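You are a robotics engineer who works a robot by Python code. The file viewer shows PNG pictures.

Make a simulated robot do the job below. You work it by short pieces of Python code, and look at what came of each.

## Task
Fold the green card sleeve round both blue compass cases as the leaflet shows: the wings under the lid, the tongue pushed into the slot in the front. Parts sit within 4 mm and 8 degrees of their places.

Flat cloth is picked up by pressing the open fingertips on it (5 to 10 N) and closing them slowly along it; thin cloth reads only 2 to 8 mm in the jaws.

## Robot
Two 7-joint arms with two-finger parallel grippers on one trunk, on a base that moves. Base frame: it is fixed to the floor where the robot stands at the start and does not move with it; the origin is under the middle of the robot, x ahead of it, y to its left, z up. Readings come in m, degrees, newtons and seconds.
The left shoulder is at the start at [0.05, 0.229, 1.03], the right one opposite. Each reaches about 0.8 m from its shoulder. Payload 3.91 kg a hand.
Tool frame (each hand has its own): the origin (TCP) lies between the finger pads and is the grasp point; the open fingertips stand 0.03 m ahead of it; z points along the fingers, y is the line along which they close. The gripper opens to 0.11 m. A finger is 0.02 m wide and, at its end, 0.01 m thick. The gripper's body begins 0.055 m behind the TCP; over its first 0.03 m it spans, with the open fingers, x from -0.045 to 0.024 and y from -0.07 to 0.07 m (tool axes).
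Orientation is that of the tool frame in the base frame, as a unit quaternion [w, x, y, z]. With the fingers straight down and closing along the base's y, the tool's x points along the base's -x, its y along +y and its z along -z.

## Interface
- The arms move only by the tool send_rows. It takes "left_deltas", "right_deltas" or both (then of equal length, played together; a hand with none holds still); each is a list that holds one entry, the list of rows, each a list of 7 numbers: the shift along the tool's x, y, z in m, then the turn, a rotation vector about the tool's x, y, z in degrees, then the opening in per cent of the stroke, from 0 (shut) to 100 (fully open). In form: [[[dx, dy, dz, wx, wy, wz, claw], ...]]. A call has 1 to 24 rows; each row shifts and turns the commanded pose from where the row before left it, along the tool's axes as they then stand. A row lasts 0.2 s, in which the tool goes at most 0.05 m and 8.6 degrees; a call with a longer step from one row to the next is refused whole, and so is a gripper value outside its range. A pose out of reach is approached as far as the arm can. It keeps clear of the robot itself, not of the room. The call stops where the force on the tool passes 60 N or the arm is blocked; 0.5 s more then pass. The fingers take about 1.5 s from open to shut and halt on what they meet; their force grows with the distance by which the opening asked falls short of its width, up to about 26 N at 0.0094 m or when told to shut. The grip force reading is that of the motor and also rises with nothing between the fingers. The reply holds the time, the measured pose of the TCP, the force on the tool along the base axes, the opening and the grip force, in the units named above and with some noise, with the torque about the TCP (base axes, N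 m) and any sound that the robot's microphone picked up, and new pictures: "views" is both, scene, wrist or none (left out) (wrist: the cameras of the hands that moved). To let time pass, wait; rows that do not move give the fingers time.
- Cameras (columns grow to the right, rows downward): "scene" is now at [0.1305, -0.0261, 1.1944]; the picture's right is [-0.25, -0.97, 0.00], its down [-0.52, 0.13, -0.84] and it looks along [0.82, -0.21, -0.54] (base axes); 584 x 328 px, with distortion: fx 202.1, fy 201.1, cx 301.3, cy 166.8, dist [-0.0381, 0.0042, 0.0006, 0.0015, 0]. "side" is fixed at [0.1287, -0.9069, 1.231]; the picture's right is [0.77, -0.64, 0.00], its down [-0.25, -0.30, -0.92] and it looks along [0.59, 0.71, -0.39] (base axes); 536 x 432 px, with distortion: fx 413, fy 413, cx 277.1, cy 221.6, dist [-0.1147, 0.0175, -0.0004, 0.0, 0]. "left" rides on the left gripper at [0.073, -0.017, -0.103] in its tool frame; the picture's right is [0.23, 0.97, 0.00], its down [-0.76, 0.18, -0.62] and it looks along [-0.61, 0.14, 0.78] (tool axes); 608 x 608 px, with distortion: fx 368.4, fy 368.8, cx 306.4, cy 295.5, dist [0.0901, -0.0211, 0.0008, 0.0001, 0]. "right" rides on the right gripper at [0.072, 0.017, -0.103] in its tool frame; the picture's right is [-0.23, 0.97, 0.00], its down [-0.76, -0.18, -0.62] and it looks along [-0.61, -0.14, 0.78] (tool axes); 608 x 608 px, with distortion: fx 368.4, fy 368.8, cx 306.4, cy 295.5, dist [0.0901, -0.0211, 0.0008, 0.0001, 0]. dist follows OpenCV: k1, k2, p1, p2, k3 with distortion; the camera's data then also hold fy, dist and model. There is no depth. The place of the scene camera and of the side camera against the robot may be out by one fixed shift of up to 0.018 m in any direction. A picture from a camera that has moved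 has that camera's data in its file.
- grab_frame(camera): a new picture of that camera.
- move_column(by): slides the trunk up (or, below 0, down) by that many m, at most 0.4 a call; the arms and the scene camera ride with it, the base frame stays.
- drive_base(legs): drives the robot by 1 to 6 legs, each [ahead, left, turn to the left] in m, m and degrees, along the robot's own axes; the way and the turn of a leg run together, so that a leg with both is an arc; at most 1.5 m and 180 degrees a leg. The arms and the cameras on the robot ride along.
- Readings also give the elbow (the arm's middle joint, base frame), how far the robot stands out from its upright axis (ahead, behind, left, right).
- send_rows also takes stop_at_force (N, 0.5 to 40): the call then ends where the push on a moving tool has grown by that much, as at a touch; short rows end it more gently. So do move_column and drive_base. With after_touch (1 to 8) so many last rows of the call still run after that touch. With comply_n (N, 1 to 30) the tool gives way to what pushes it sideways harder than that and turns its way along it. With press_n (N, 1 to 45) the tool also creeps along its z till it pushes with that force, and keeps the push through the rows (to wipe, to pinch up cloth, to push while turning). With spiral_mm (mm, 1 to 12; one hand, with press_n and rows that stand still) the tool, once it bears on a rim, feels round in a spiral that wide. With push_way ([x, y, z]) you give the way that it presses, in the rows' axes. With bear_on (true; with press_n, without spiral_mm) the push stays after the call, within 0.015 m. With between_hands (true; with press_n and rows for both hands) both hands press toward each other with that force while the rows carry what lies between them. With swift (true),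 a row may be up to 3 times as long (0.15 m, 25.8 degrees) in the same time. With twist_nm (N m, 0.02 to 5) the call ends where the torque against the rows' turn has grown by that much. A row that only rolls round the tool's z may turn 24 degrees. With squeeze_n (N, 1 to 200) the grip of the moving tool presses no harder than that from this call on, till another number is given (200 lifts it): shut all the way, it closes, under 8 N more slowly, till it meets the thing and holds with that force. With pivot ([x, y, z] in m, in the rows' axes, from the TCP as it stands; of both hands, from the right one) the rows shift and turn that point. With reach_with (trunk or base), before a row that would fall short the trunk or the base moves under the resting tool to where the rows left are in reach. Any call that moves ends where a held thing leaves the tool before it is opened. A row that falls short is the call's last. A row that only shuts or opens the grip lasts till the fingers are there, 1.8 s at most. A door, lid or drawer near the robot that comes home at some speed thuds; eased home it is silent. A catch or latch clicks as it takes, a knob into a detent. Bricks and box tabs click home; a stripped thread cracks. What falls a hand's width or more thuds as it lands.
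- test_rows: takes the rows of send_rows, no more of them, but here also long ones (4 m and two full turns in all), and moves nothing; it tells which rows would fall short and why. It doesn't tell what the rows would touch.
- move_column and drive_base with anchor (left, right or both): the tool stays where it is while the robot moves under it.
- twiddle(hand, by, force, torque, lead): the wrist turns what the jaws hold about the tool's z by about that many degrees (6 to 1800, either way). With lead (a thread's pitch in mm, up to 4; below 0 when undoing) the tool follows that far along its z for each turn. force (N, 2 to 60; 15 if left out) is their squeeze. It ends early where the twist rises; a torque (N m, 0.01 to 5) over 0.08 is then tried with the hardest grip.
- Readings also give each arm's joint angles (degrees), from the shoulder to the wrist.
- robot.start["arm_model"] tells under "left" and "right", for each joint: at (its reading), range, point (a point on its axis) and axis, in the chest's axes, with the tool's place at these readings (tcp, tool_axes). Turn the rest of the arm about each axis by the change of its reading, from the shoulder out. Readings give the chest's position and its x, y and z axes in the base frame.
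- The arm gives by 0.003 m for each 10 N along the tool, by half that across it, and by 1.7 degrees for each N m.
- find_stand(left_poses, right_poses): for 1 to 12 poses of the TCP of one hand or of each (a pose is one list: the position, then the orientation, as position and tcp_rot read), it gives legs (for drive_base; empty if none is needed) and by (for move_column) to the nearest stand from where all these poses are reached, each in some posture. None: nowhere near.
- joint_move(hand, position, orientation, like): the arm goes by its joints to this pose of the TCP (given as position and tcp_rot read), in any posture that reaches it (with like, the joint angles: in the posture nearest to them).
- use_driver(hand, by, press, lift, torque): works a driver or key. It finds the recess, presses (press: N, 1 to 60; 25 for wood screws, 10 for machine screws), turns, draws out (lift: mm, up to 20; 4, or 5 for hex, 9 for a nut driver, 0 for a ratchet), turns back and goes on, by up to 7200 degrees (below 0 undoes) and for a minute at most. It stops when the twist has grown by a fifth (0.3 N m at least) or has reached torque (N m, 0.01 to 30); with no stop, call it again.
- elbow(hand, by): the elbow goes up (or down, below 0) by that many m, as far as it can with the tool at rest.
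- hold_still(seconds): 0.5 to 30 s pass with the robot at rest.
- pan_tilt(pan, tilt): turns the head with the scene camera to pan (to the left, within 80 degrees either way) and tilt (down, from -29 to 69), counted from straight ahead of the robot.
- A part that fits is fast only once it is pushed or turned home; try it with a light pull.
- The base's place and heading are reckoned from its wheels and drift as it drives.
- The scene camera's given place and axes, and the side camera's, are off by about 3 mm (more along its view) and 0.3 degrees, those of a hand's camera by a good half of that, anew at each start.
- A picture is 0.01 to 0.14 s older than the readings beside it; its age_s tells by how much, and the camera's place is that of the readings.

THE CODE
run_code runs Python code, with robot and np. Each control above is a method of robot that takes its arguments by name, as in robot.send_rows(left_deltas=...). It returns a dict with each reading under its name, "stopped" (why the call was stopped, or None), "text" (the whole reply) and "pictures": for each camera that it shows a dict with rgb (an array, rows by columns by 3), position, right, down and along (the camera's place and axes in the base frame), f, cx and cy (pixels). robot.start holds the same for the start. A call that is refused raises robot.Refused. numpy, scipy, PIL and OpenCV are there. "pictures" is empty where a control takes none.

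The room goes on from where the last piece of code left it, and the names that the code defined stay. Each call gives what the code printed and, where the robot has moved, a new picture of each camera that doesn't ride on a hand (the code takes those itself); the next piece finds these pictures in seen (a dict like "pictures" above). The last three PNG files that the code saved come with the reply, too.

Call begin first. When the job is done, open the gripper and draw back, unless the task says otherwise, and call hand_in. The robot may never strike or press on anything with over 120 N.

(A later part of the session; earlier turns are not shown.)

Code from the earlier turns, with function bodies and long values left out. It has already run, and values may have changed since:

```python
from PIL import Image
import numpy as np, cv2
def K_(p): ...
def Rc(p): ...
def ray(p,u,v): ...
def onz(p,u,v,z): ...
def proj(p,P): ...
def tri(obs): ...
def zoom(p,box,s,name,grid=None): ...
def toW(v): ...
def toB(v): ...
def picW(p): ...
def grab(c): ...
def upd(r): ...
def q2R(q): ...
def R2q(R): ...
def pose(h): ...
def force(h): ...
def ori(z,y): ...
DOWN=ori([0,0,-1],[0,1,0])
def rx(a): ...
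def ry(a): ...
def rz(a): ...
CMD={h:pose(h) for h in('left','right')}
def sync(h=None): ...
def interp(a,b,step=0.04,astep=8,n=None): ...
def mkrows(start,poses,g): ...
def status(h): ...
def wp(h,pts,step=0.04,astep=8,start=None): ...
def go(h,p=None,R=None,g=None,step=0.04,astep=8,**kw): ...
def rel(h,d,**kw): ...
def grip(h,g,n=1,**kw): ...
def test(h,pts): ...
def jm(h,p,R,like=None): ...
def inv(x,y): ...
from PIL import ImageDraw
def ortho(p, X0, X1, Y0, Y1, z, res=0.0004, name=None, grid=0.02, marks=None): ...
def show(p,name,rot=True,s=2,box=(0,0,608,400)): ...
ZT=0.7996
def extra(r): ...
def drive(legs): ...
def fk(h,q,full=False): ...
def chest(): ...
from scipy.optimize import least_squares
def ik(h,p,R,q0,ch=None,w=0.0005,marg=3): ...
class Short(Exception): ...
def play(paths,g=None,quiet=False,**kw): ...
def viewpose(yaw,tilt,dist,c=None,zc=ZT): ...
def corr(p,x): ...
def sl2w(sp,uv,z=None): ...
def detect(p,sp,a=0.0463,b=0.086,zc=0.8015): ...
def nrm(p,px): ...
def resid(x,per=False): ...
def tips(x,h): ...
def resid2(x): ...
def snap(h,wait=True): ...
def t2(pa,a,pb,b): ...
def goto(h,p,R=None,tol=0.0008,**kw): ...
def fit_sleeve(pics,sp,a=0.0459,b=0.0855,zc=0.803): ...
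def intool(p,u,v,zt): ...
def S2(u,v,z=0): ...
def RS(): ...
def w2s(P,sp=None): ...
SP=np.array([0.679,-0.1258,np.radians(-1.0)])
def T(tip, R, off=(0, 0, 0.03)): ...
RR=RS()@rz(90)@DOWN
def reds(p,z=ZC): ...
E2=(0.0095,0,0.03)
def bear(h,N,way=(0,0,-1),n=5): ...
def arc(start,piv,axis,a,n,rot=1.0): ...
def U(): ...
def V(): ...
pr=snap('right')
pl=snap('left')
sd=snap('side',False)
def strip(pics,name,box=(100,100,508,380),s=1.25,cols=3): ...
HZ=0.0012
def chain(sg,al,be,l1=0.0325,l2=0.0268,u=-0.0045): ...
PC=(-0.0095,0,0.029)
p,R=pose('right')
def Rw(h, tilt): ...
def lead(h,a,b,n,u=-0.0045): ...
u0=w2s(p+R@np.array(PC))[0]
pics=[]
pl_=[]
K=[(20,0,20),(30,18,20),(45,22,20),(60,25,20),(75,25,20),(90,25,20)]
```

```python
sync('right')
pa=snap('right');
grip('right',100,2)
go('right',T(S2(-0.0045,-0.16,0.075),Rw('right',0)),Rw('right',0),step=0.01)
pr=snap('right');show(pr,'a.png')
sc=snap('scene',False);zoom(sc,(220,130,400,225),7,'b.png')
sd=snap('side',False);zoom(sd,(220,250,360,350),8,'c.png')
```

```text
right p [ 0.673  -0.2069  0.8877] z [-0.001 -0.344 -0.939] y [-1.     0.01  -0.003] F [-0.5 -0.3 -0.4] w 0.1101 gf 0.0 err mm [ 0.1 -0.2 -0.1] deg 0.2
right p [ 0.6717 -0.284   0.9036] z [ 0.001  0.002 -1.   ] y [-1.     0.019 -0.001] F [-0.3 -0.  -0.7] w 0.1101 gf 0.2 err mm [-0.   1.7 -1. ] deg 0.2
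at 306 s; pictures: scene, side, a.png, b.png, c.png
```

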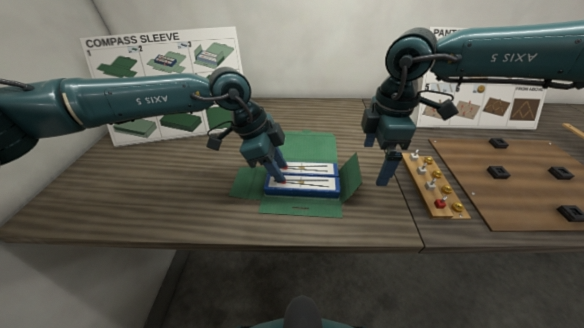

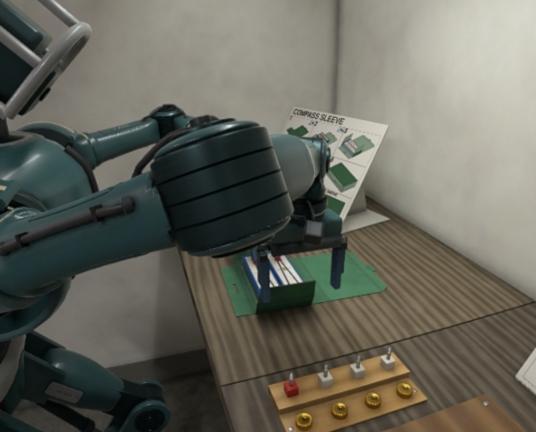

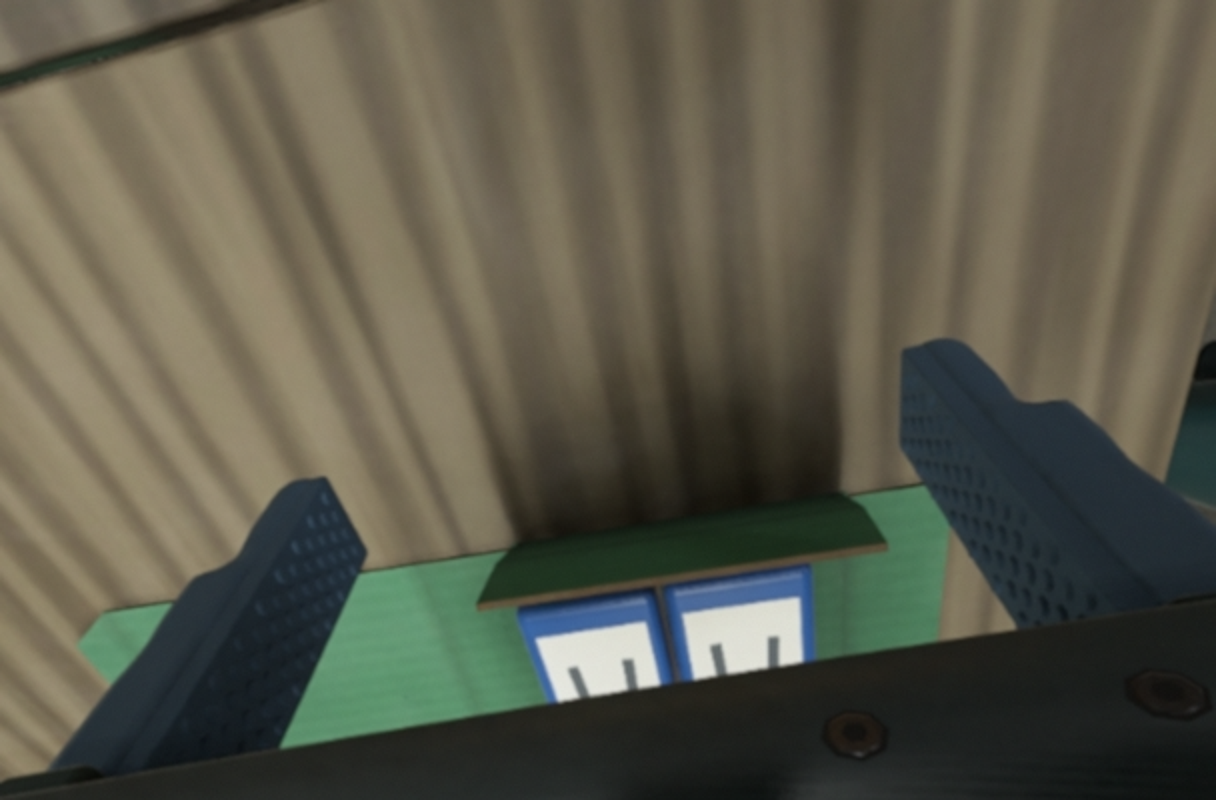

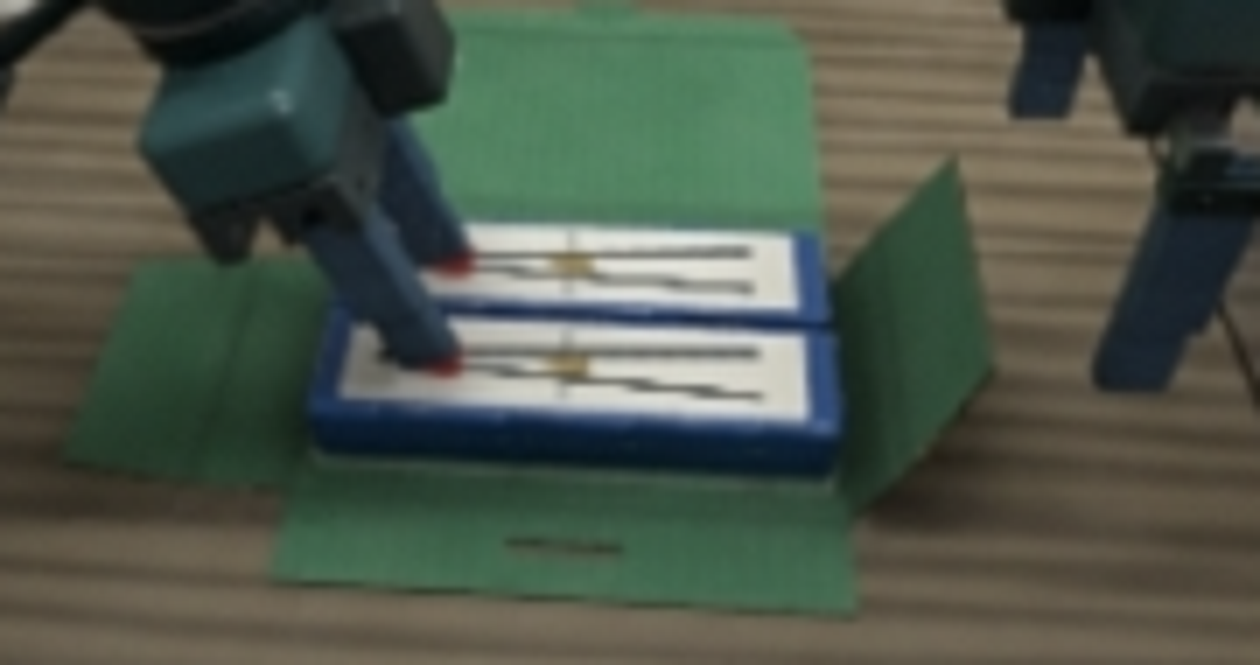

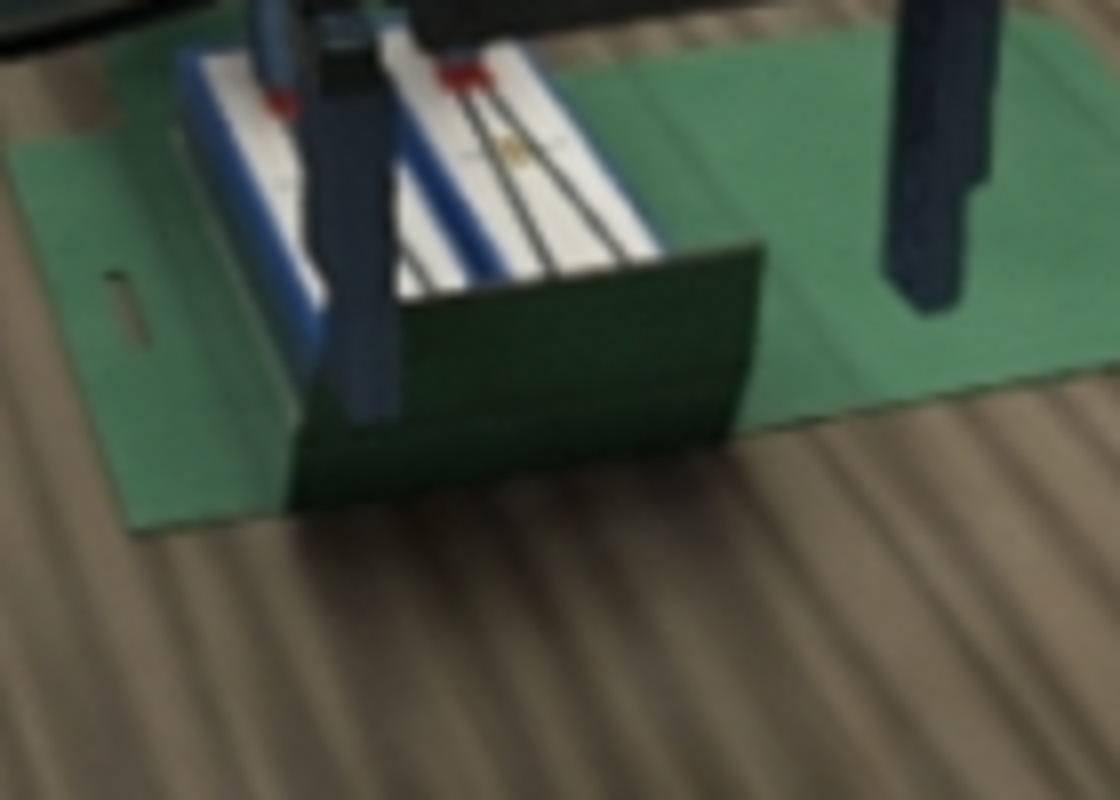

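```python
G=dict(uf=-0.060,ub=0.0495,w=0.0912,lf=0.0325,ls=0.0323,lw=0.046,lb=0.035,ll=0.110,lp=0.018,lt=0.011)
ST=dict(x=SP[0],y=SP[1],yaw=np.degrees(SP[2]),aR=60,bR=5,aL=0,bL=0,aF=0,aB=0,aD=0,aP=0,aT=0)
def model(st):
    g=G;P={};E=[];cs=lambda a:(np.cos(np.radians(a)),np.sin(np.radians(a)));z0=HZ
    uc=(g['uf']+g['ub'])/2
    for n,sg in(('R',-1),('L',1)):
        c1,s1=cs(st['a'+n]);c2,s2=cs(st['a'+n]+st['b'+n])
        for e,su in(('f',-1),('b',1)):
            P[n+'0'+e]=[uc+su*0.053,sg*g['w'],z0]
            P[n+'1'+e]=[uc+su*0.053,sg*(g['w']+g['ls']*c1),z0+g['ls']*s1]
            P[n+'2'+e]=[uc+su*0.0469,sg*(g['w']+g['ls']*c1+g['lw']*c2),z0+g['ls']*s1+g['lw']*s2]
            E+=[(n+'0'+e,n+'1'+e),(n+'1'+e,n+'2'+e)]
        E+=[(n+i+'f',n+i+'b') for i in'012']
    c,s=cs(st['aF'])
    for e,sg in(('r',-1),('l',1)):
        P['F0'+e]=[g['uf'],sg*0.091,z0];P['F1'+e]=[g['uf']-g['lf']*c,sg*0.091,z0+g['lf']*s]
        P['Sa'+e]=[g['uf']-0.013*c,sg*0.0184,z0+0.013*s];P['Sb'+e]=[g['uf']-0.018*c,sg*0.0184,z0+0.018*s]
        E+=[('F0'+e,'F1'+e),('Sa'+e,'Sb'+e)]
        u,z,a=g['ub'],z0,0;P['B0'+e]=[u,sg*0.091,z]
        for i,(k,l,w) in enumerate((('aB','lb',0.091),('aD','ll',0.091),('aP','lp',0.0795),('aT','lt',0.0125))):
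            if i==3: P['T0'+e]=[u,sg*0.015,z]
            a+=st[k];c_,s_=cs(a);u+=g[l]*c_;z+=g[l]*s_;P[f'B{i+1}'+e]=[u,sg*w,z]
            E.append((f'B{i}'+e if i<3 else 'T0'+e,f'B{i+1}'+e))
        P['O'+e]=[-0.0459,sg*0.0855,0.002]
    E+=[(k+'r',k+'l') for k in['F0','F1','Sa','Sb','B0','B1','B2','B3','B4']]
    sp=[st['x'],st['y'],np.radians(st['yaw'])]
    return {k:sl2w(sp,[v])[0] for k,v in P.items()},E
def over(p,name,st=None,box=(0,0,608,400),s=2):
    P,E=model(st or ST);im=Image.fromarray(p['rgb']).crop(box);im=im.resize((int(im.width*s),int(im.height*s)),Image.BICUBIC);d=ImageDraw.Draw(im)
    for a,b in E:
        L=np.linspace(P[a],P[b],12);c=(L-p['position'])@Rc(p);ok=(c[:,2]>0.01)&(np.hypot(c[:,0],c[:,1])<1.9*c[:,2])
        if ok.sum()>1: d.line([tuple((q-np.array(box[:2])+.5)*s) for q in proj(p,L[ok])],fill=(255,0,255),width=1)
    im.save(name)
def fit(obs,keys,st=None):
    # obs: (pic,name,x,y,scale,(ox,oy))
    st=dict(st or ST);sc_=np.array([0.001 if k in'xy' else 1 for k in keys])
    def f(x):
        s=dict(st);s.update(zip(keys,x));P,_=model(s)
        return np.concatenate([proj(o[0],P[o[1]])[0]-(np.array(o[2:4])/(o[4] if len(o)>4 else 2)-.5+(o[5] if len(o)>5 else 0)) for o in obs])
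    r=least_squares(f,[st[k] for k in keys],x_scale=sc_);st.update(zip(keys,r.x))
    print({k:round(float(st[k]),4 if k in'xy' else 1) for k in keys},'res',f(r.x).round(1));return st
pl=snap('left');show(pl,'b.png');over(pl,'b.png');over(pr,'a.png')
```

```text
at 306 s; pictures: scene, side, b.png, a.png
```

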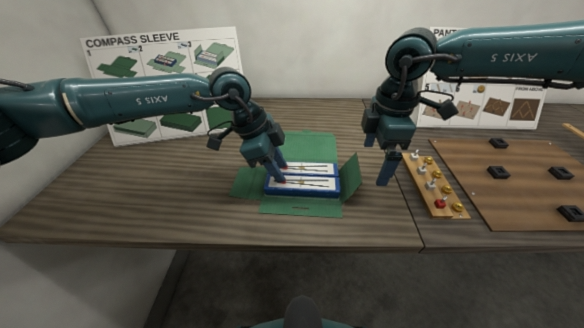

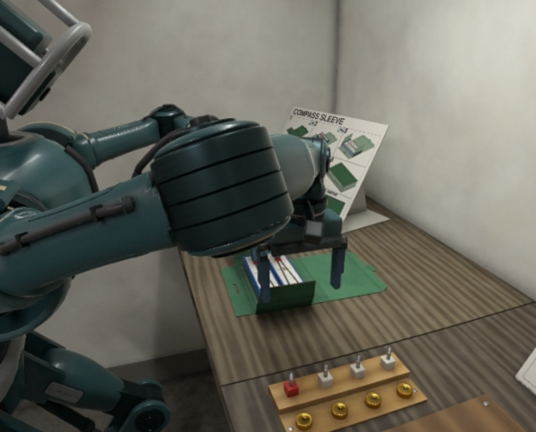

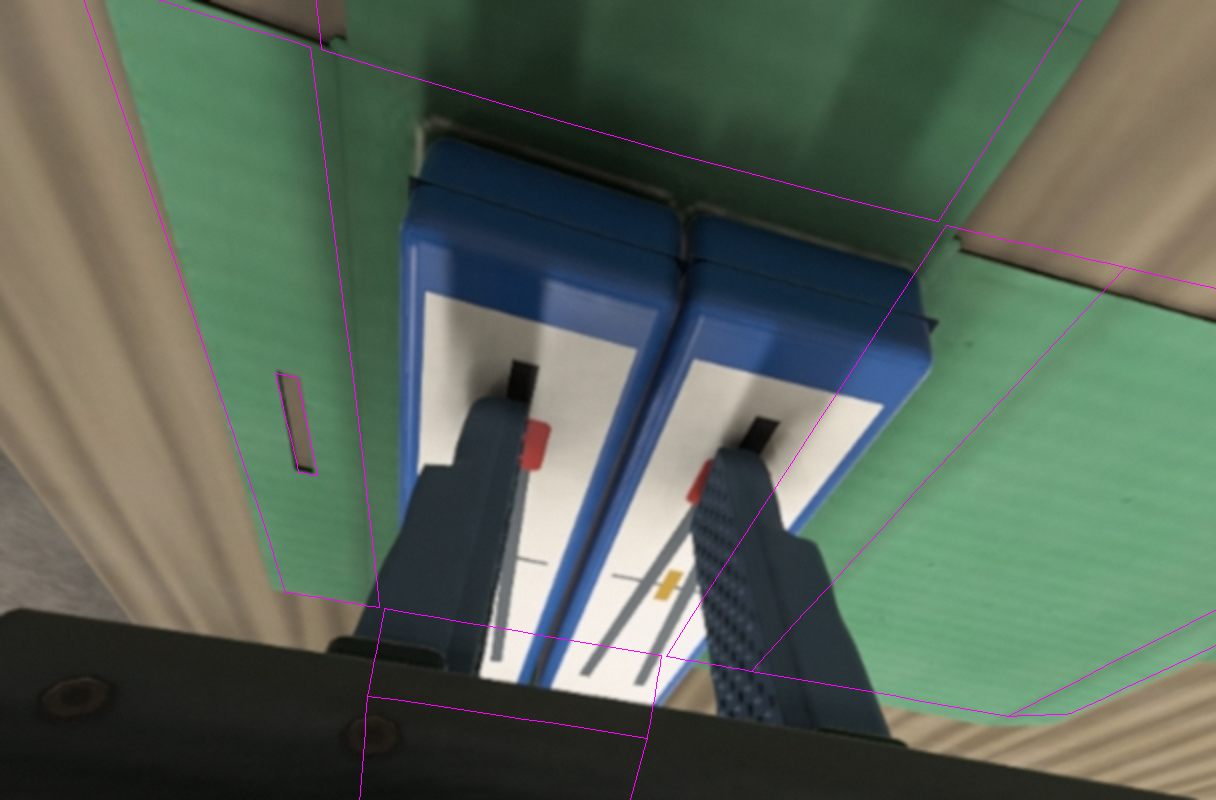

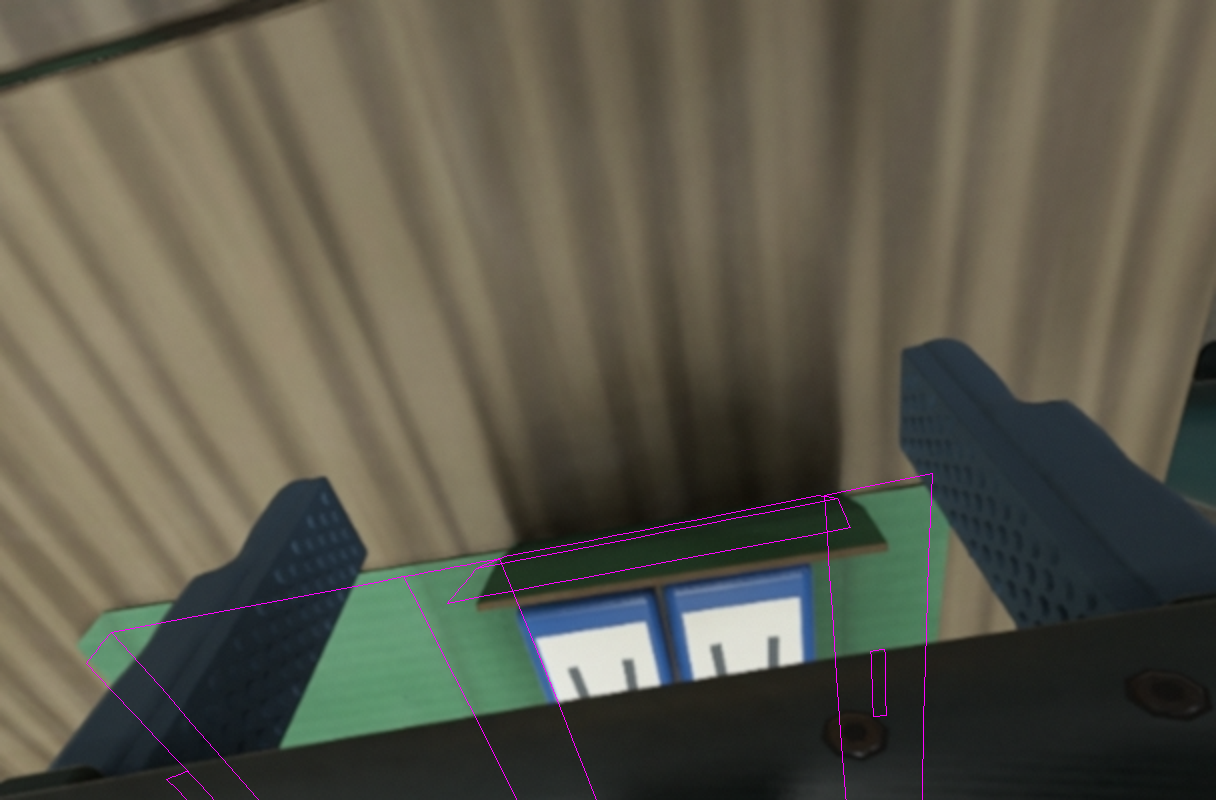

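```python
obs=[(pl,'F0l',330,42),(pl,'B0l',958,246),(pl,'F1r',275,590),(pr,'B2r',105,611),(pr,'R2b',479,606),(pr,'R2f',886,547),(pr,'R1f',838,495),(pr,'R1b',512,545)]
ST=fit(obs,['x','y','yaw','aR','bR'])
over(pr,'a.png')
```

```text
{'x': 0.6783, 'y': -0.1264, 'yaw': -3.7, 'aR': 55.5, 'bR': 17.9} res [  1.5  -1.4  -1.9  -0.5  -2.8  -2.7   1.   -0.6  -1.9   0.4  -2.    0.2
   9.8  -1.6 -10.8   2.1]
at 306 s; pictures: a.png
```

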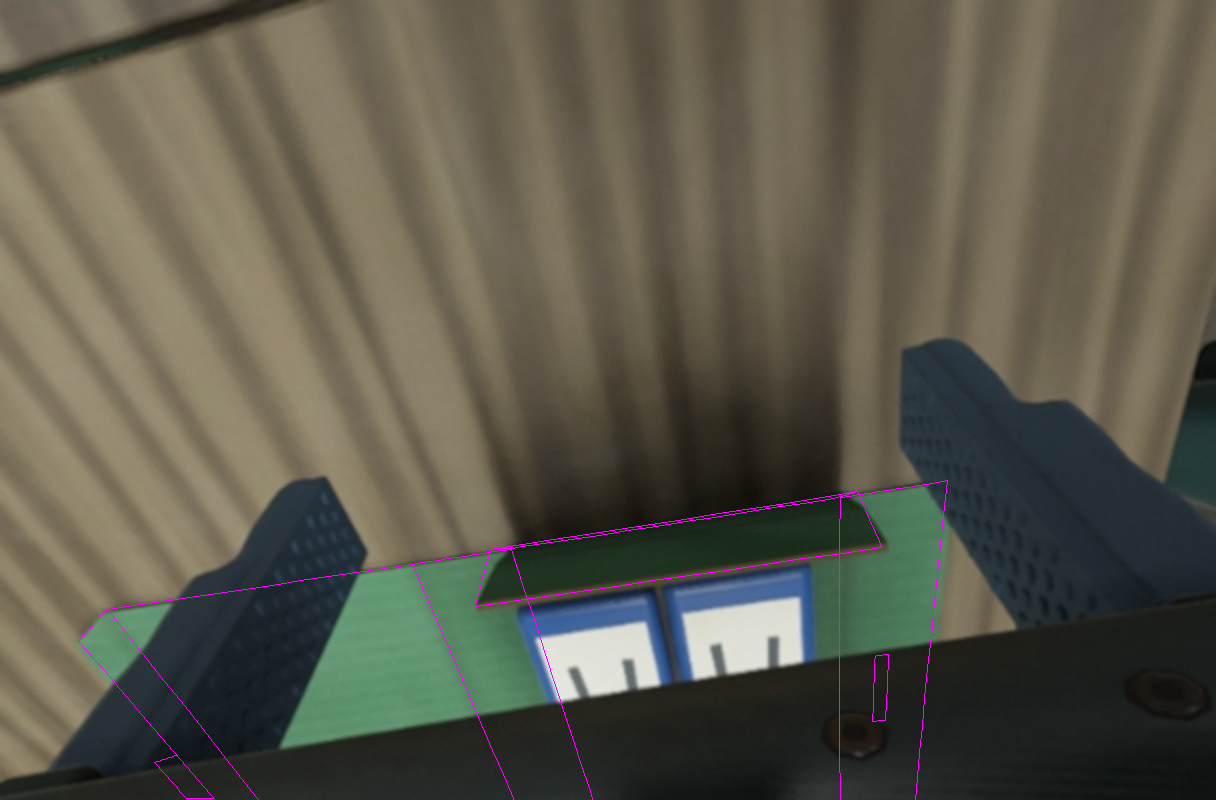

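```python
def setSP():
    global SP
    SP=np.array([ST['x'],ST['y'],np.radians(ST['yaw'])])
setSP()
sync('left')
rel('left',[0,0,0.012],step=0.003)
rel('left',[0,0,0.03])
go('left',T(S2(-0.005,0.02,0.13),Rw('left',0)),Rw('left',0),g=100)
pl=snap('left');over(pl,'a.png');print(reds(pl))
go('left',T(S2(-0.005,0.16,0.07),Rw('left',0)),Rw('left',0),g=100)
goto('left',T(S2(-0.005,0.16,0.02),Rw('left',0)),Rw('left',0),step=0.015)
pl2=snap('left');over(pl2,'b.png')
go('right',T(S2(0,-0.16,0.11),Rw('right',0)),Rw('right',0),g=33)
go('right',T(S2(0,-0.03,0.10),Rw('right',-20),E2),Rw('right',-20))
goto('right',T(S2(0,-0.025,0.04),Rw('right',-20),E2),Rw('right',-20),step=0.015)
pr=snap('right');over(pr,'c.png')
```

```text
left p [ 0.68   -0.0692  0.8667] z [-0.01  -0.341 -0.94 ] y [ 1.    -0.021 -0.003] F [-0.2 -0.4 -0.2] w 0.0363 gf 0.1 err mm [-0.5  1.3 -5.2] deg 0.4
left p [ 0.6807 -0.0716  0.8954] z [-0.009 -0.341 -0.94 ] y [ 1.    -0.018 -0.003] F [ 0.   0.2 -0.1] w 0.0363 gf 0.0 err mm [ 0.2 -1.  -6.5] deg 0.3
left p [ 0.6735 -0.1046  0.9534] z [ 0.001  0.004 -1.   ] y [ 0.998 -0.065  0.   ] F [-0.5  0.3  0.5] w 0.1095 gf 1.2 err mm [-1.1  1.5 -6.2] deg 0.3
[[-21.8, 43.9], [24.5, 45.7]]
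left p [0.6812 0.0329 0.8916] z [ 0.  0. -1.] y [ 0.998 -0.067  0.   ] F [-0.1  0.8  0. ] w 0.1102 gf 0.1 err mm [-2.3 -0.7 -8. ] deg 0.2
left p [0.685  0.0322 0.8479] z [-0.     0.003 -1.   ] y [ 0.998 -0.065 -0.001] F [-1.   0.7 -0.9] w 0.1102 gf 0.1 err mm [ 1.5 -1.4 -1.7] deg 0.2
right p [ 0.6693 -0.2839  0.9407] z [ 0.    -0.003 -1.   ] y [-0.998  0.061 -0.001] F [-0.   1.3  0. ] w 0.0818 gf 0.1 err mm [1.2 2.2 1.1] deg 0.2
right p [ 0.6762 -0.1561  0.9305] z [ 0.018  0.339 -0.941] y [-0.998  0.06   0.002] F [ 0.2 -0.  -0.5] w 0.0394 gf 0.0 err mm [-0.1  1.6 -0.5] deg 0.3
right p [ 0.6764 -0.1521  0.8691] z [ 0.021  0.34  -0.94 ] y [-0.998  0.062 -0.   ] F [ 0.5  0.5 -0.1] w 0.0361 gf 0.1 err mm [-0.2  0.5 -1.9] deg 0.1
at 319 s; pictures: scene, side, a.png, b.png, c.png
```

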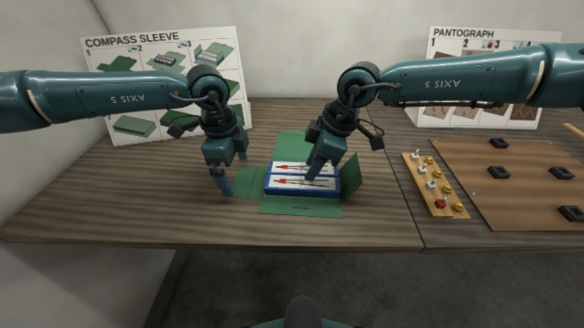

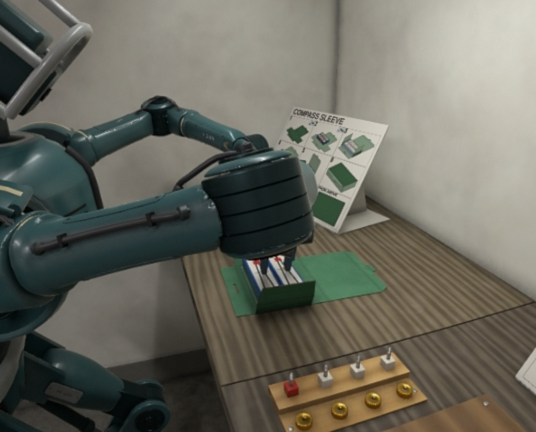

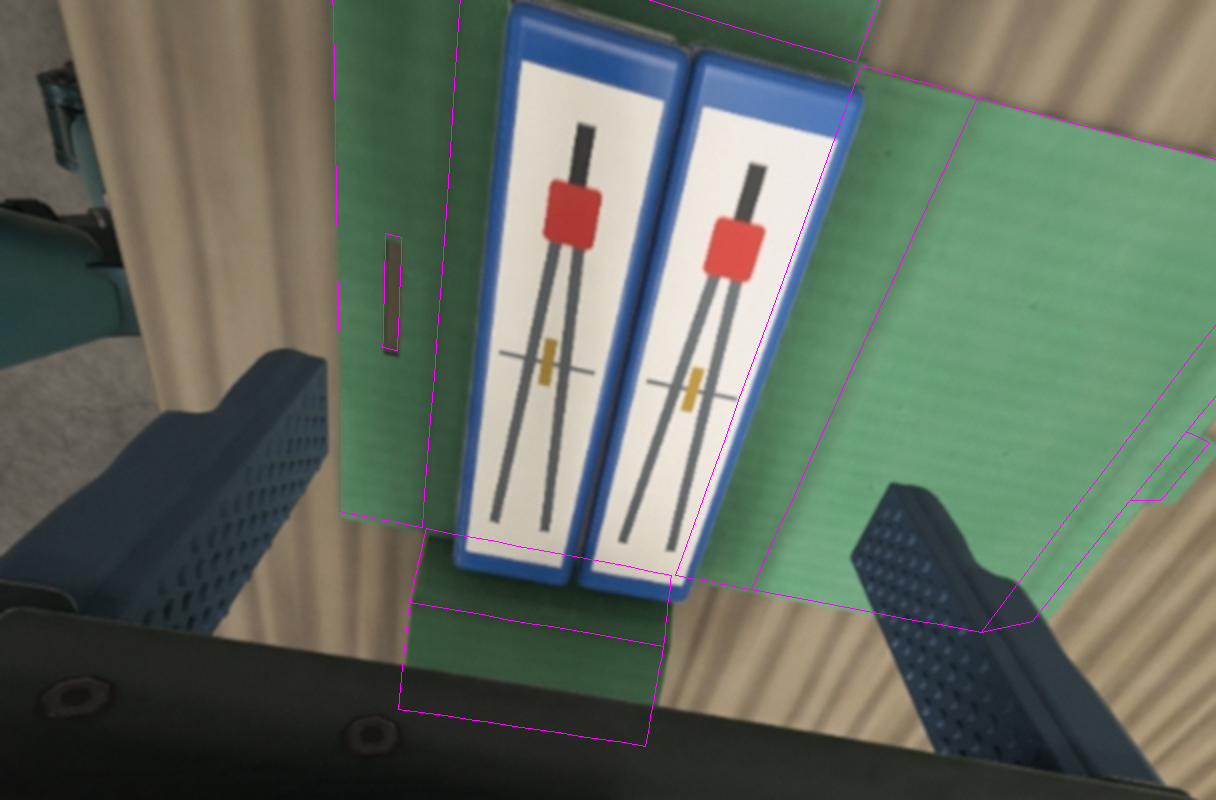

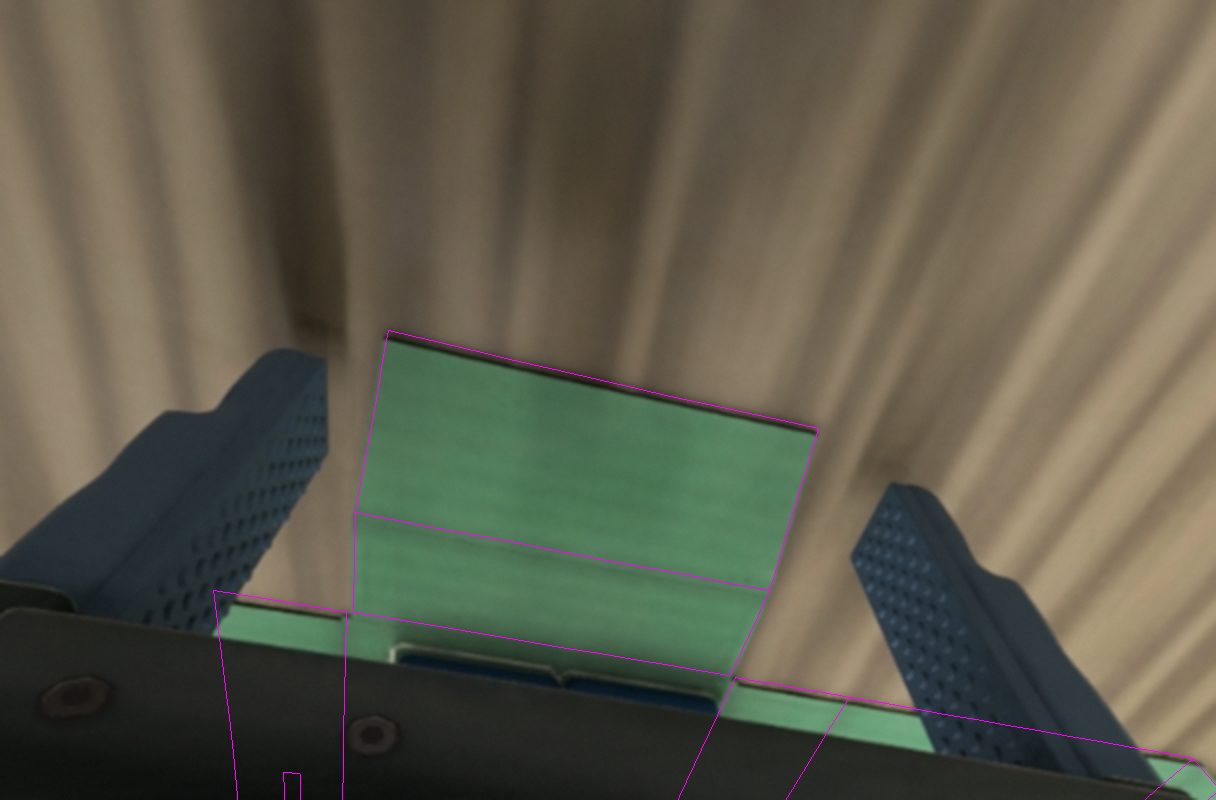

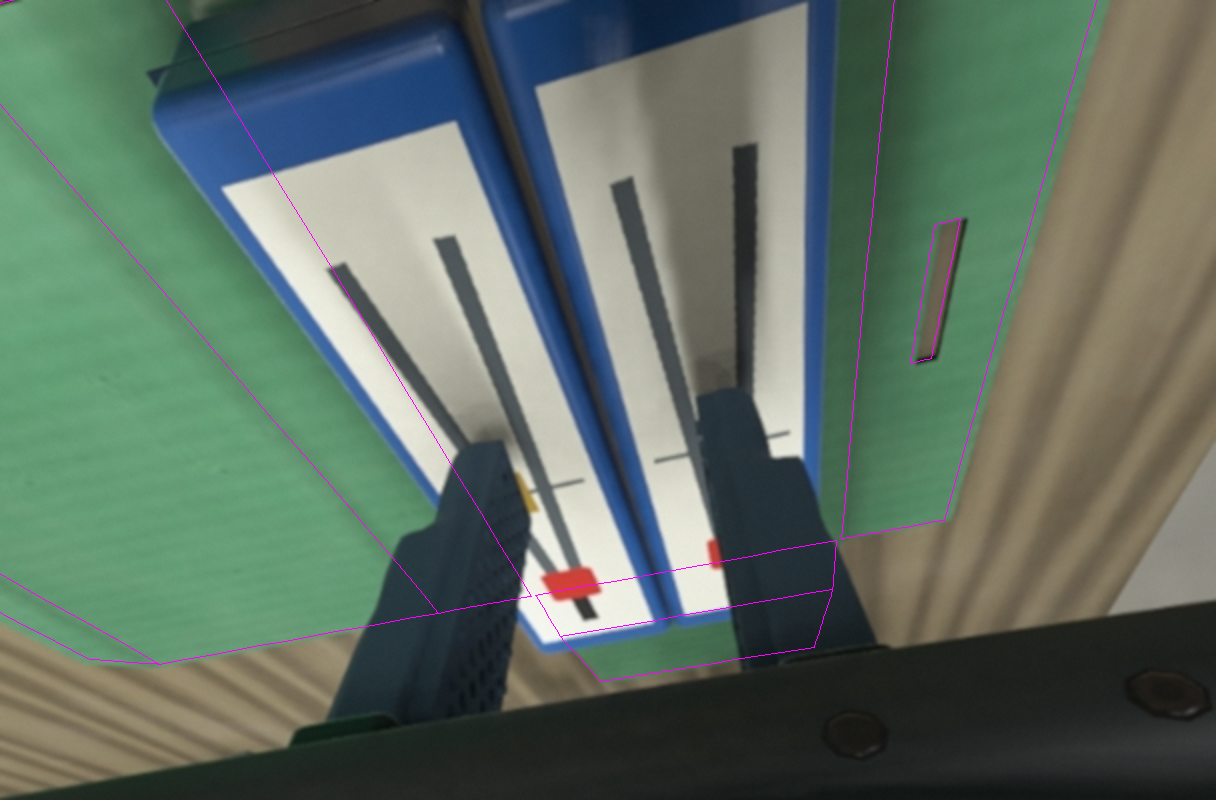

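```python
rel('right',[0,0,-0.016],step=0.001,stop_at_force=3)
bear('right',22,n=8)
R0=Rw('left',0)
goto('left',T(S2(-0.0055,0.160,0.008),R0),R0,step=0.01)
rel('left',[0,0,-0.012],step=0.001,stop_at_force=3)
rel('left',[0,0,-0.0015],step=0.001)
grip('left',82,3,squeeze_n=16)
pics=[snap('left')];status('left')
sync('left')
p,R=pose('left');q=w2s(p+R@np.array(PC));print(q);u0=q[0];L2=q[1]-0.0915-0.0325
def lead(h,a,b,n,u,l2):
    sg=-1 if h=='right' else 1;out=[]
    for t in np.linspace(0,1,n+1)[1:]:
        al,be,ti=np.array(a)*(1-t)+np.array(b)*t;R=Rw(h,ti);out.append((T(chain(sg,al,be,u=u,l2=l2),R,PC),R))
    return out
K=[(0,0,0),(5,3,5),(15,8,13),(30,15,15),(45,20,15),(60,22,15),(72,22,15)]
try:
    for a,b in zip(K[:-1],K[1:]):
        play({'left':lead('left',a,b,6,u0,L2)});pics.append(snap('left',False))
except Short: pics.append(snap('left',False))
strip(pics[1:],'a.png');status('right')
```

```text
>> stopped in row 13 (right hand): the force on the tool changed by as much as was asked; the commanded pose now lies on the row's line, as far along as the tool got
right p [ 0.6764 -0.1517  0.8599] z [ 0.021  0.34  -0.94 ] y [-0.998  0.062 -0.   ] F [-0.3 -0.4  0.7] w 0.0361 gf 0.1 err mm [-0.3  0.9  0. ] deg 0.1
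right p [ 0.6763 -0.1519  0.8595] z [ 0.024  0.347 -0.938] y [-0.998  0.062 -0.003] F [-1.7 -3.7 21.8] w 0.0361 gf 0.0 err mm [-0.3  0.8 -0.4] deg 0.4
left p [0.6837 0.0353 0.8365] z [ 0.001  0.002 -1.   ] y [ 0.998 -0.065  0.001] F [0.7 0.5 0. ] w 0.1102 gf 0.1 err mm [ 0.7  1.7 -1.1] deg 0.1
   >> stopped in row 10 (left hand): the force on the tool changed by as much as was asked; the commanded pose now lies on the row's line, as far along as the tool got
left p [0.6843 0.0339 0.83  ] z [-0.     0.003 -1.   ] y [ 0.998 -0.065 -0.001] F [0.3 0.3 0.2] w 0.1102 gf 0.0 err mm [1.2 0.3 0. ] deg 0.2
left p [0.6842 0.034  0.83  ] z [ 0.  0. -1.] y [ 0.998 -0.065  0.   ] F [ 0.6 -1.9  1.9] w 0.1102 gf 0.1 err mm [1.2 0.3 1.5] deg 0.1
left p [0.6842 0.0342 0.83  ] z [ 0.  0. -1.] y [ 0.998 -0.06   0.   ] F [-0.3  0.2  5.3] w 0.0972 gf 15.1 err mm [1.1 0.5 1.5] deg 0.2
left p [0.6842 0.0342 0.83  ] z [ 0.  0. -1.] y [ 0.998 -0.06   0.   ] F [-0.   0.6  5.5] w 0.0972 gf 15.1 err mm [1.1 0.5 1.5] deg 0.2
[-0.0044  0.1511  0.0014]
left p [0.6825 0.0316 0.8348] z [ 0.007  0.09  -0.996] y [ 0.998 -0.061  0.001] F [-0.7 -0.3 -0.2] w 0.0971 gf 14.7 err mm [-1.6  0.4 -2.3] deg 0.2
left p [0.6818 0.0258 0.8482] z [ 0.014  0.229 -0.973] y [ 0.998 -0.064 -0.   ] F [-1.   3.8 -0.2] w 0.0972 gf 14.6 err mm [-1.7  1.7 -2. ] deg 0.3
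left p [0.6815 0.0155 0.8659] z [ 0.016  0.262 -0.965] y [ 0.998 -0.063 -0.   ] F [-0.7  5.8  2.6] w 0.0972 gf 15.0 err mm [-1.4  1.4 -0.8] deg 0.2
   >> stopped in row 6 (left hand): the held thing left the tool; the commanded pose is now the measured one
left p [0.6814 0.0021 0.8761] z [ 0.015  0.258 -0.966] y [ 0.998 -0.06  -0.   ] F [ 0.1 -0.4 -0.1] w 0.0918 gf 0.0 err mm [0. 0. 0.] deg 0.0
right p [ 0.6765 -0.1518  0.8595] z [ 0.024  0.347 -0.938] y [-0.998  0.062 -0.003] F [-1.5 -3.3 23.1] w 0.0361 gf 0.0 err mm [0.2 0.1 0. ] deg 0.0
at 338 s; pictures: scene, side, a.png
```

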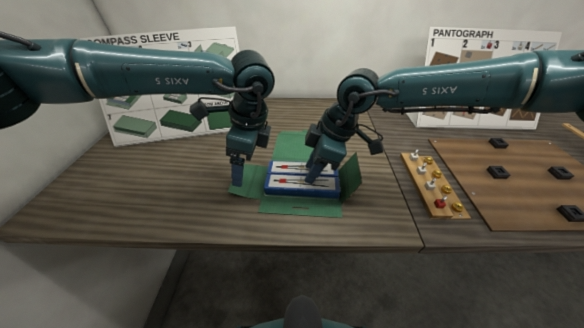

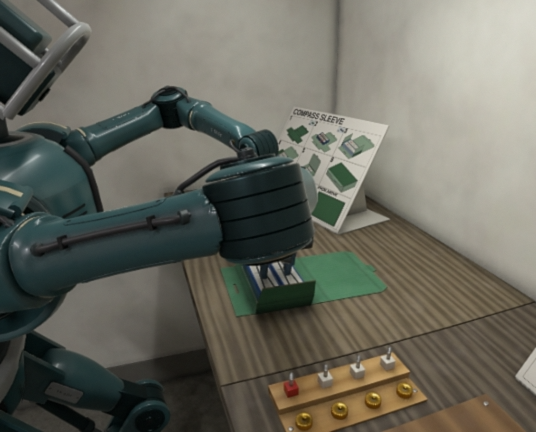

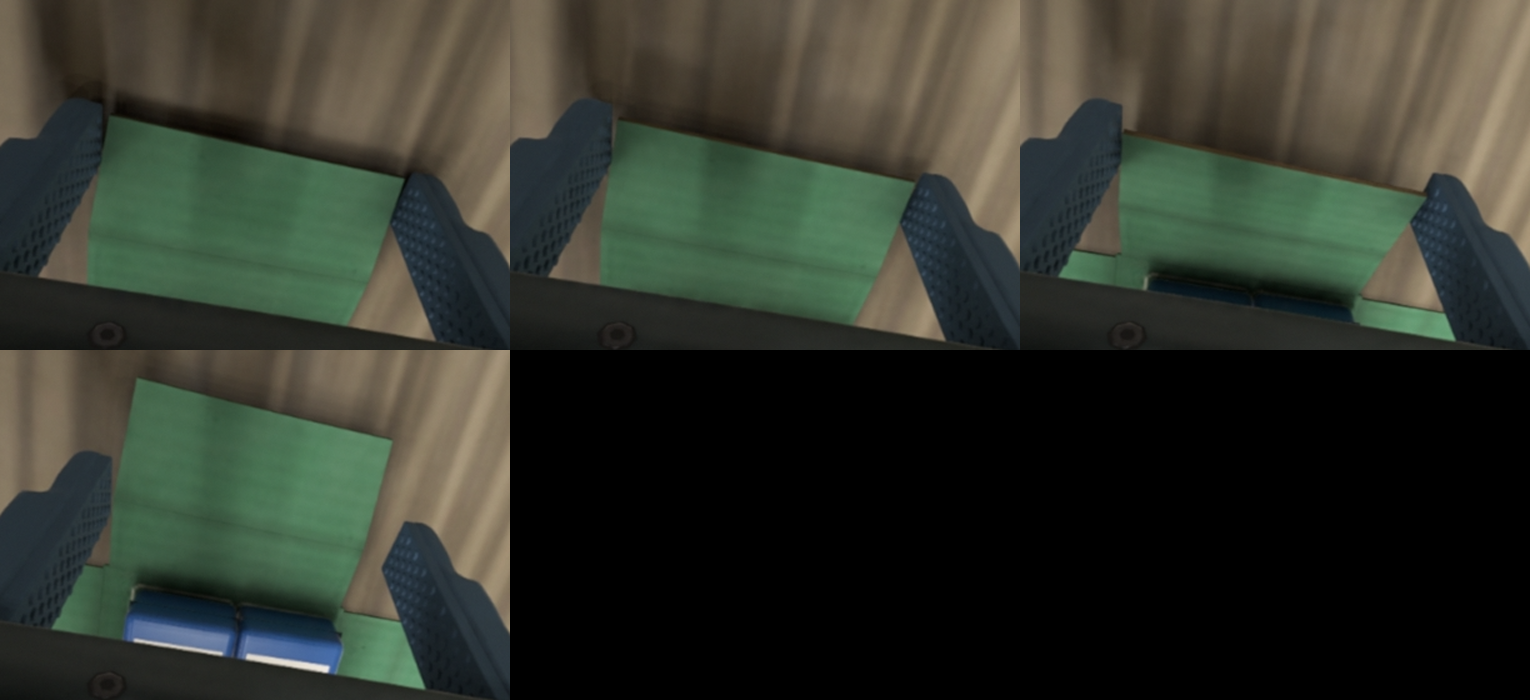

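```python
sync('left')
grip('left',100,2)
go('left',T(S2(-0.005,0.165,0.05),Rw('left',-10)),Rw('left',-10),step=0.01)
pl=snap('left');over(pl,'a.png')
sc=snap('scene',False);zoom(sc,(200,130,380,225),7,'b.png')
```

```text
left p [0.6814 0.0019 0.8761] z [ 0.017  0.256 -0.966] y [ 0.998 -0.062  0.001] F [0.3 0.3 1.1] w 0.1102 gf 0.1 err mm [-0.1 -0.1  0. ] deg 0.1
left p [0.6848 0.0448 0.8801] z [-0.011 -0.175 -0.984] y [ 0.998 -0.064  0.   ] F [ 0.7 -0.2 -0.1] w 0.1102 gf 0.0 err mm [0.6 1.1 1. ] deg 0.1
at 340 s; pictures: scene, side, a.png, b.png
```

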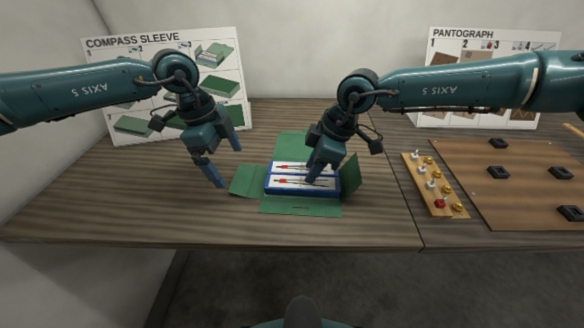

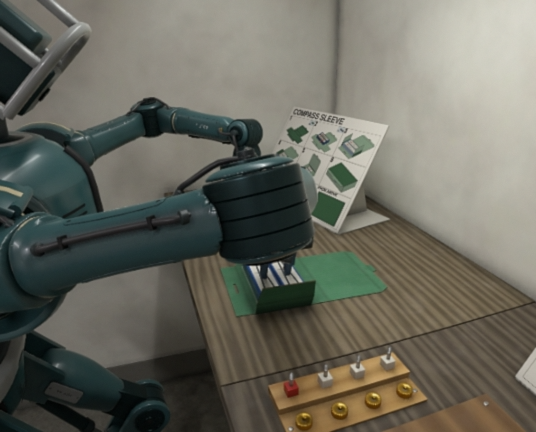

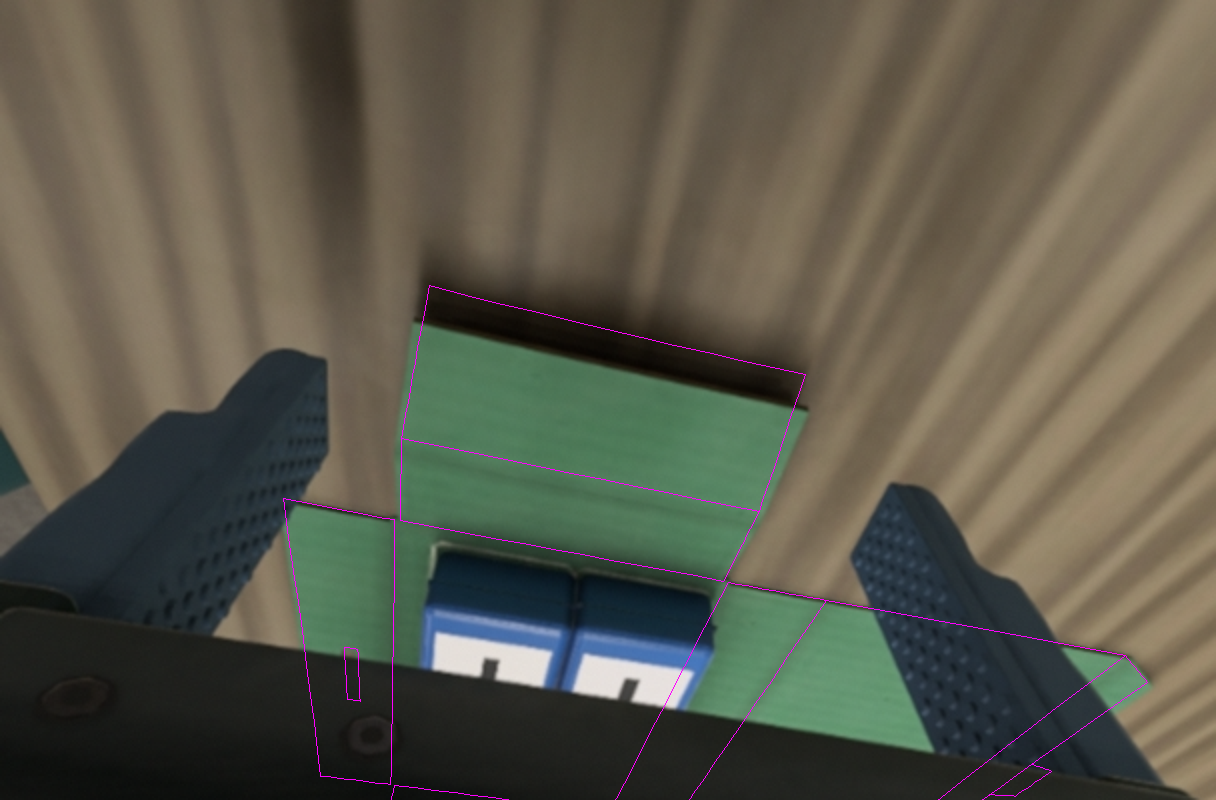

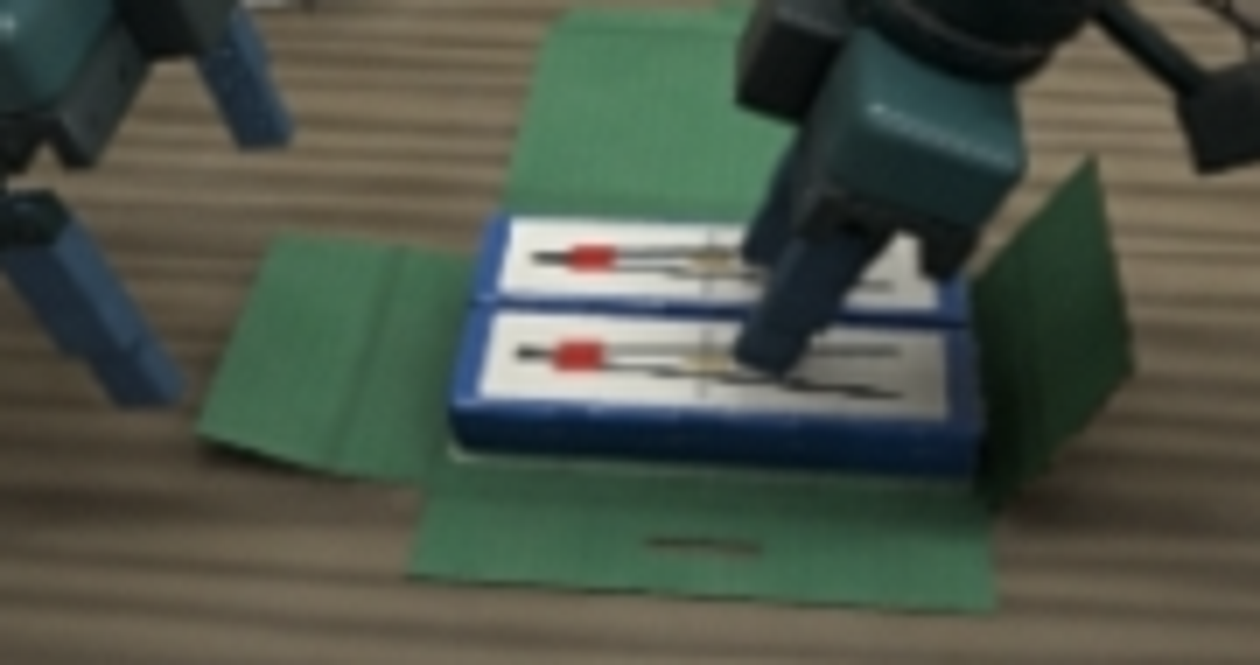

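```python
ST=fit([(pl,'L2f',413,320),(pl,'L2b',808,408),(pl,'L1f',399,448)],['aL','bL'])
goto('left',T(S2(-0.005,0.160,0.03),R0),R0,step=0.01)
goto('left',T(S2(-0.005,0.160,0.0025),R0),R0,step=0.005)
pa=snap('left');over(pa,'b.png')
grip('left',83,3,squeeze_n=14)
pics=[snap('left')];status('left');show(pics[0],'a.png')
```

```text
{'aL': 7.1, 'bL': 4.4} res [ 2.2 -0.1  1.   0.7 -0.4 -0.1]
left p [0.6844 0.0339 0.8595] z [-0.004 -0.002 -1.   ] y [ 0.998 -0.062 -0.004] F [-0.7  0.1 -0.8] w 0.1102 gf 0.1 err mm [ 0.8  0.3 -0.1] deg 0.3
left p [0.6814 0.0327 0.832 ] z [ 0.    -0.003 -1.   ] y [ 0.998 -0.065  0.001] F [-0.2 -0.1 -0.3] w 0.1102 gf 0.0 err mm [-2.1 -0.9 -0.1] deg 0.2
left p [0.6814 0.0327 0.8319] z [-0.007  0.    -1.   ] y [ 0.998 -0.065 -0.007] F [-0.4  1.  -0.1] w 0.0972 gf 13.5 err mm [-2.1 -0.9 -0.2] deg 0.4
left p [0.6814 0.0328 0.8318] z [-0.008 -0.001 -1.   ] y [ 0.998 -0.065 -0.008] F [-1.   0.1  0.5] w 0.0972 gf 12.1 err mm [-2.2 -0.8 -0.3] deg 0.5
at 347 s; pictures: scene, side, b.png, a.png
```

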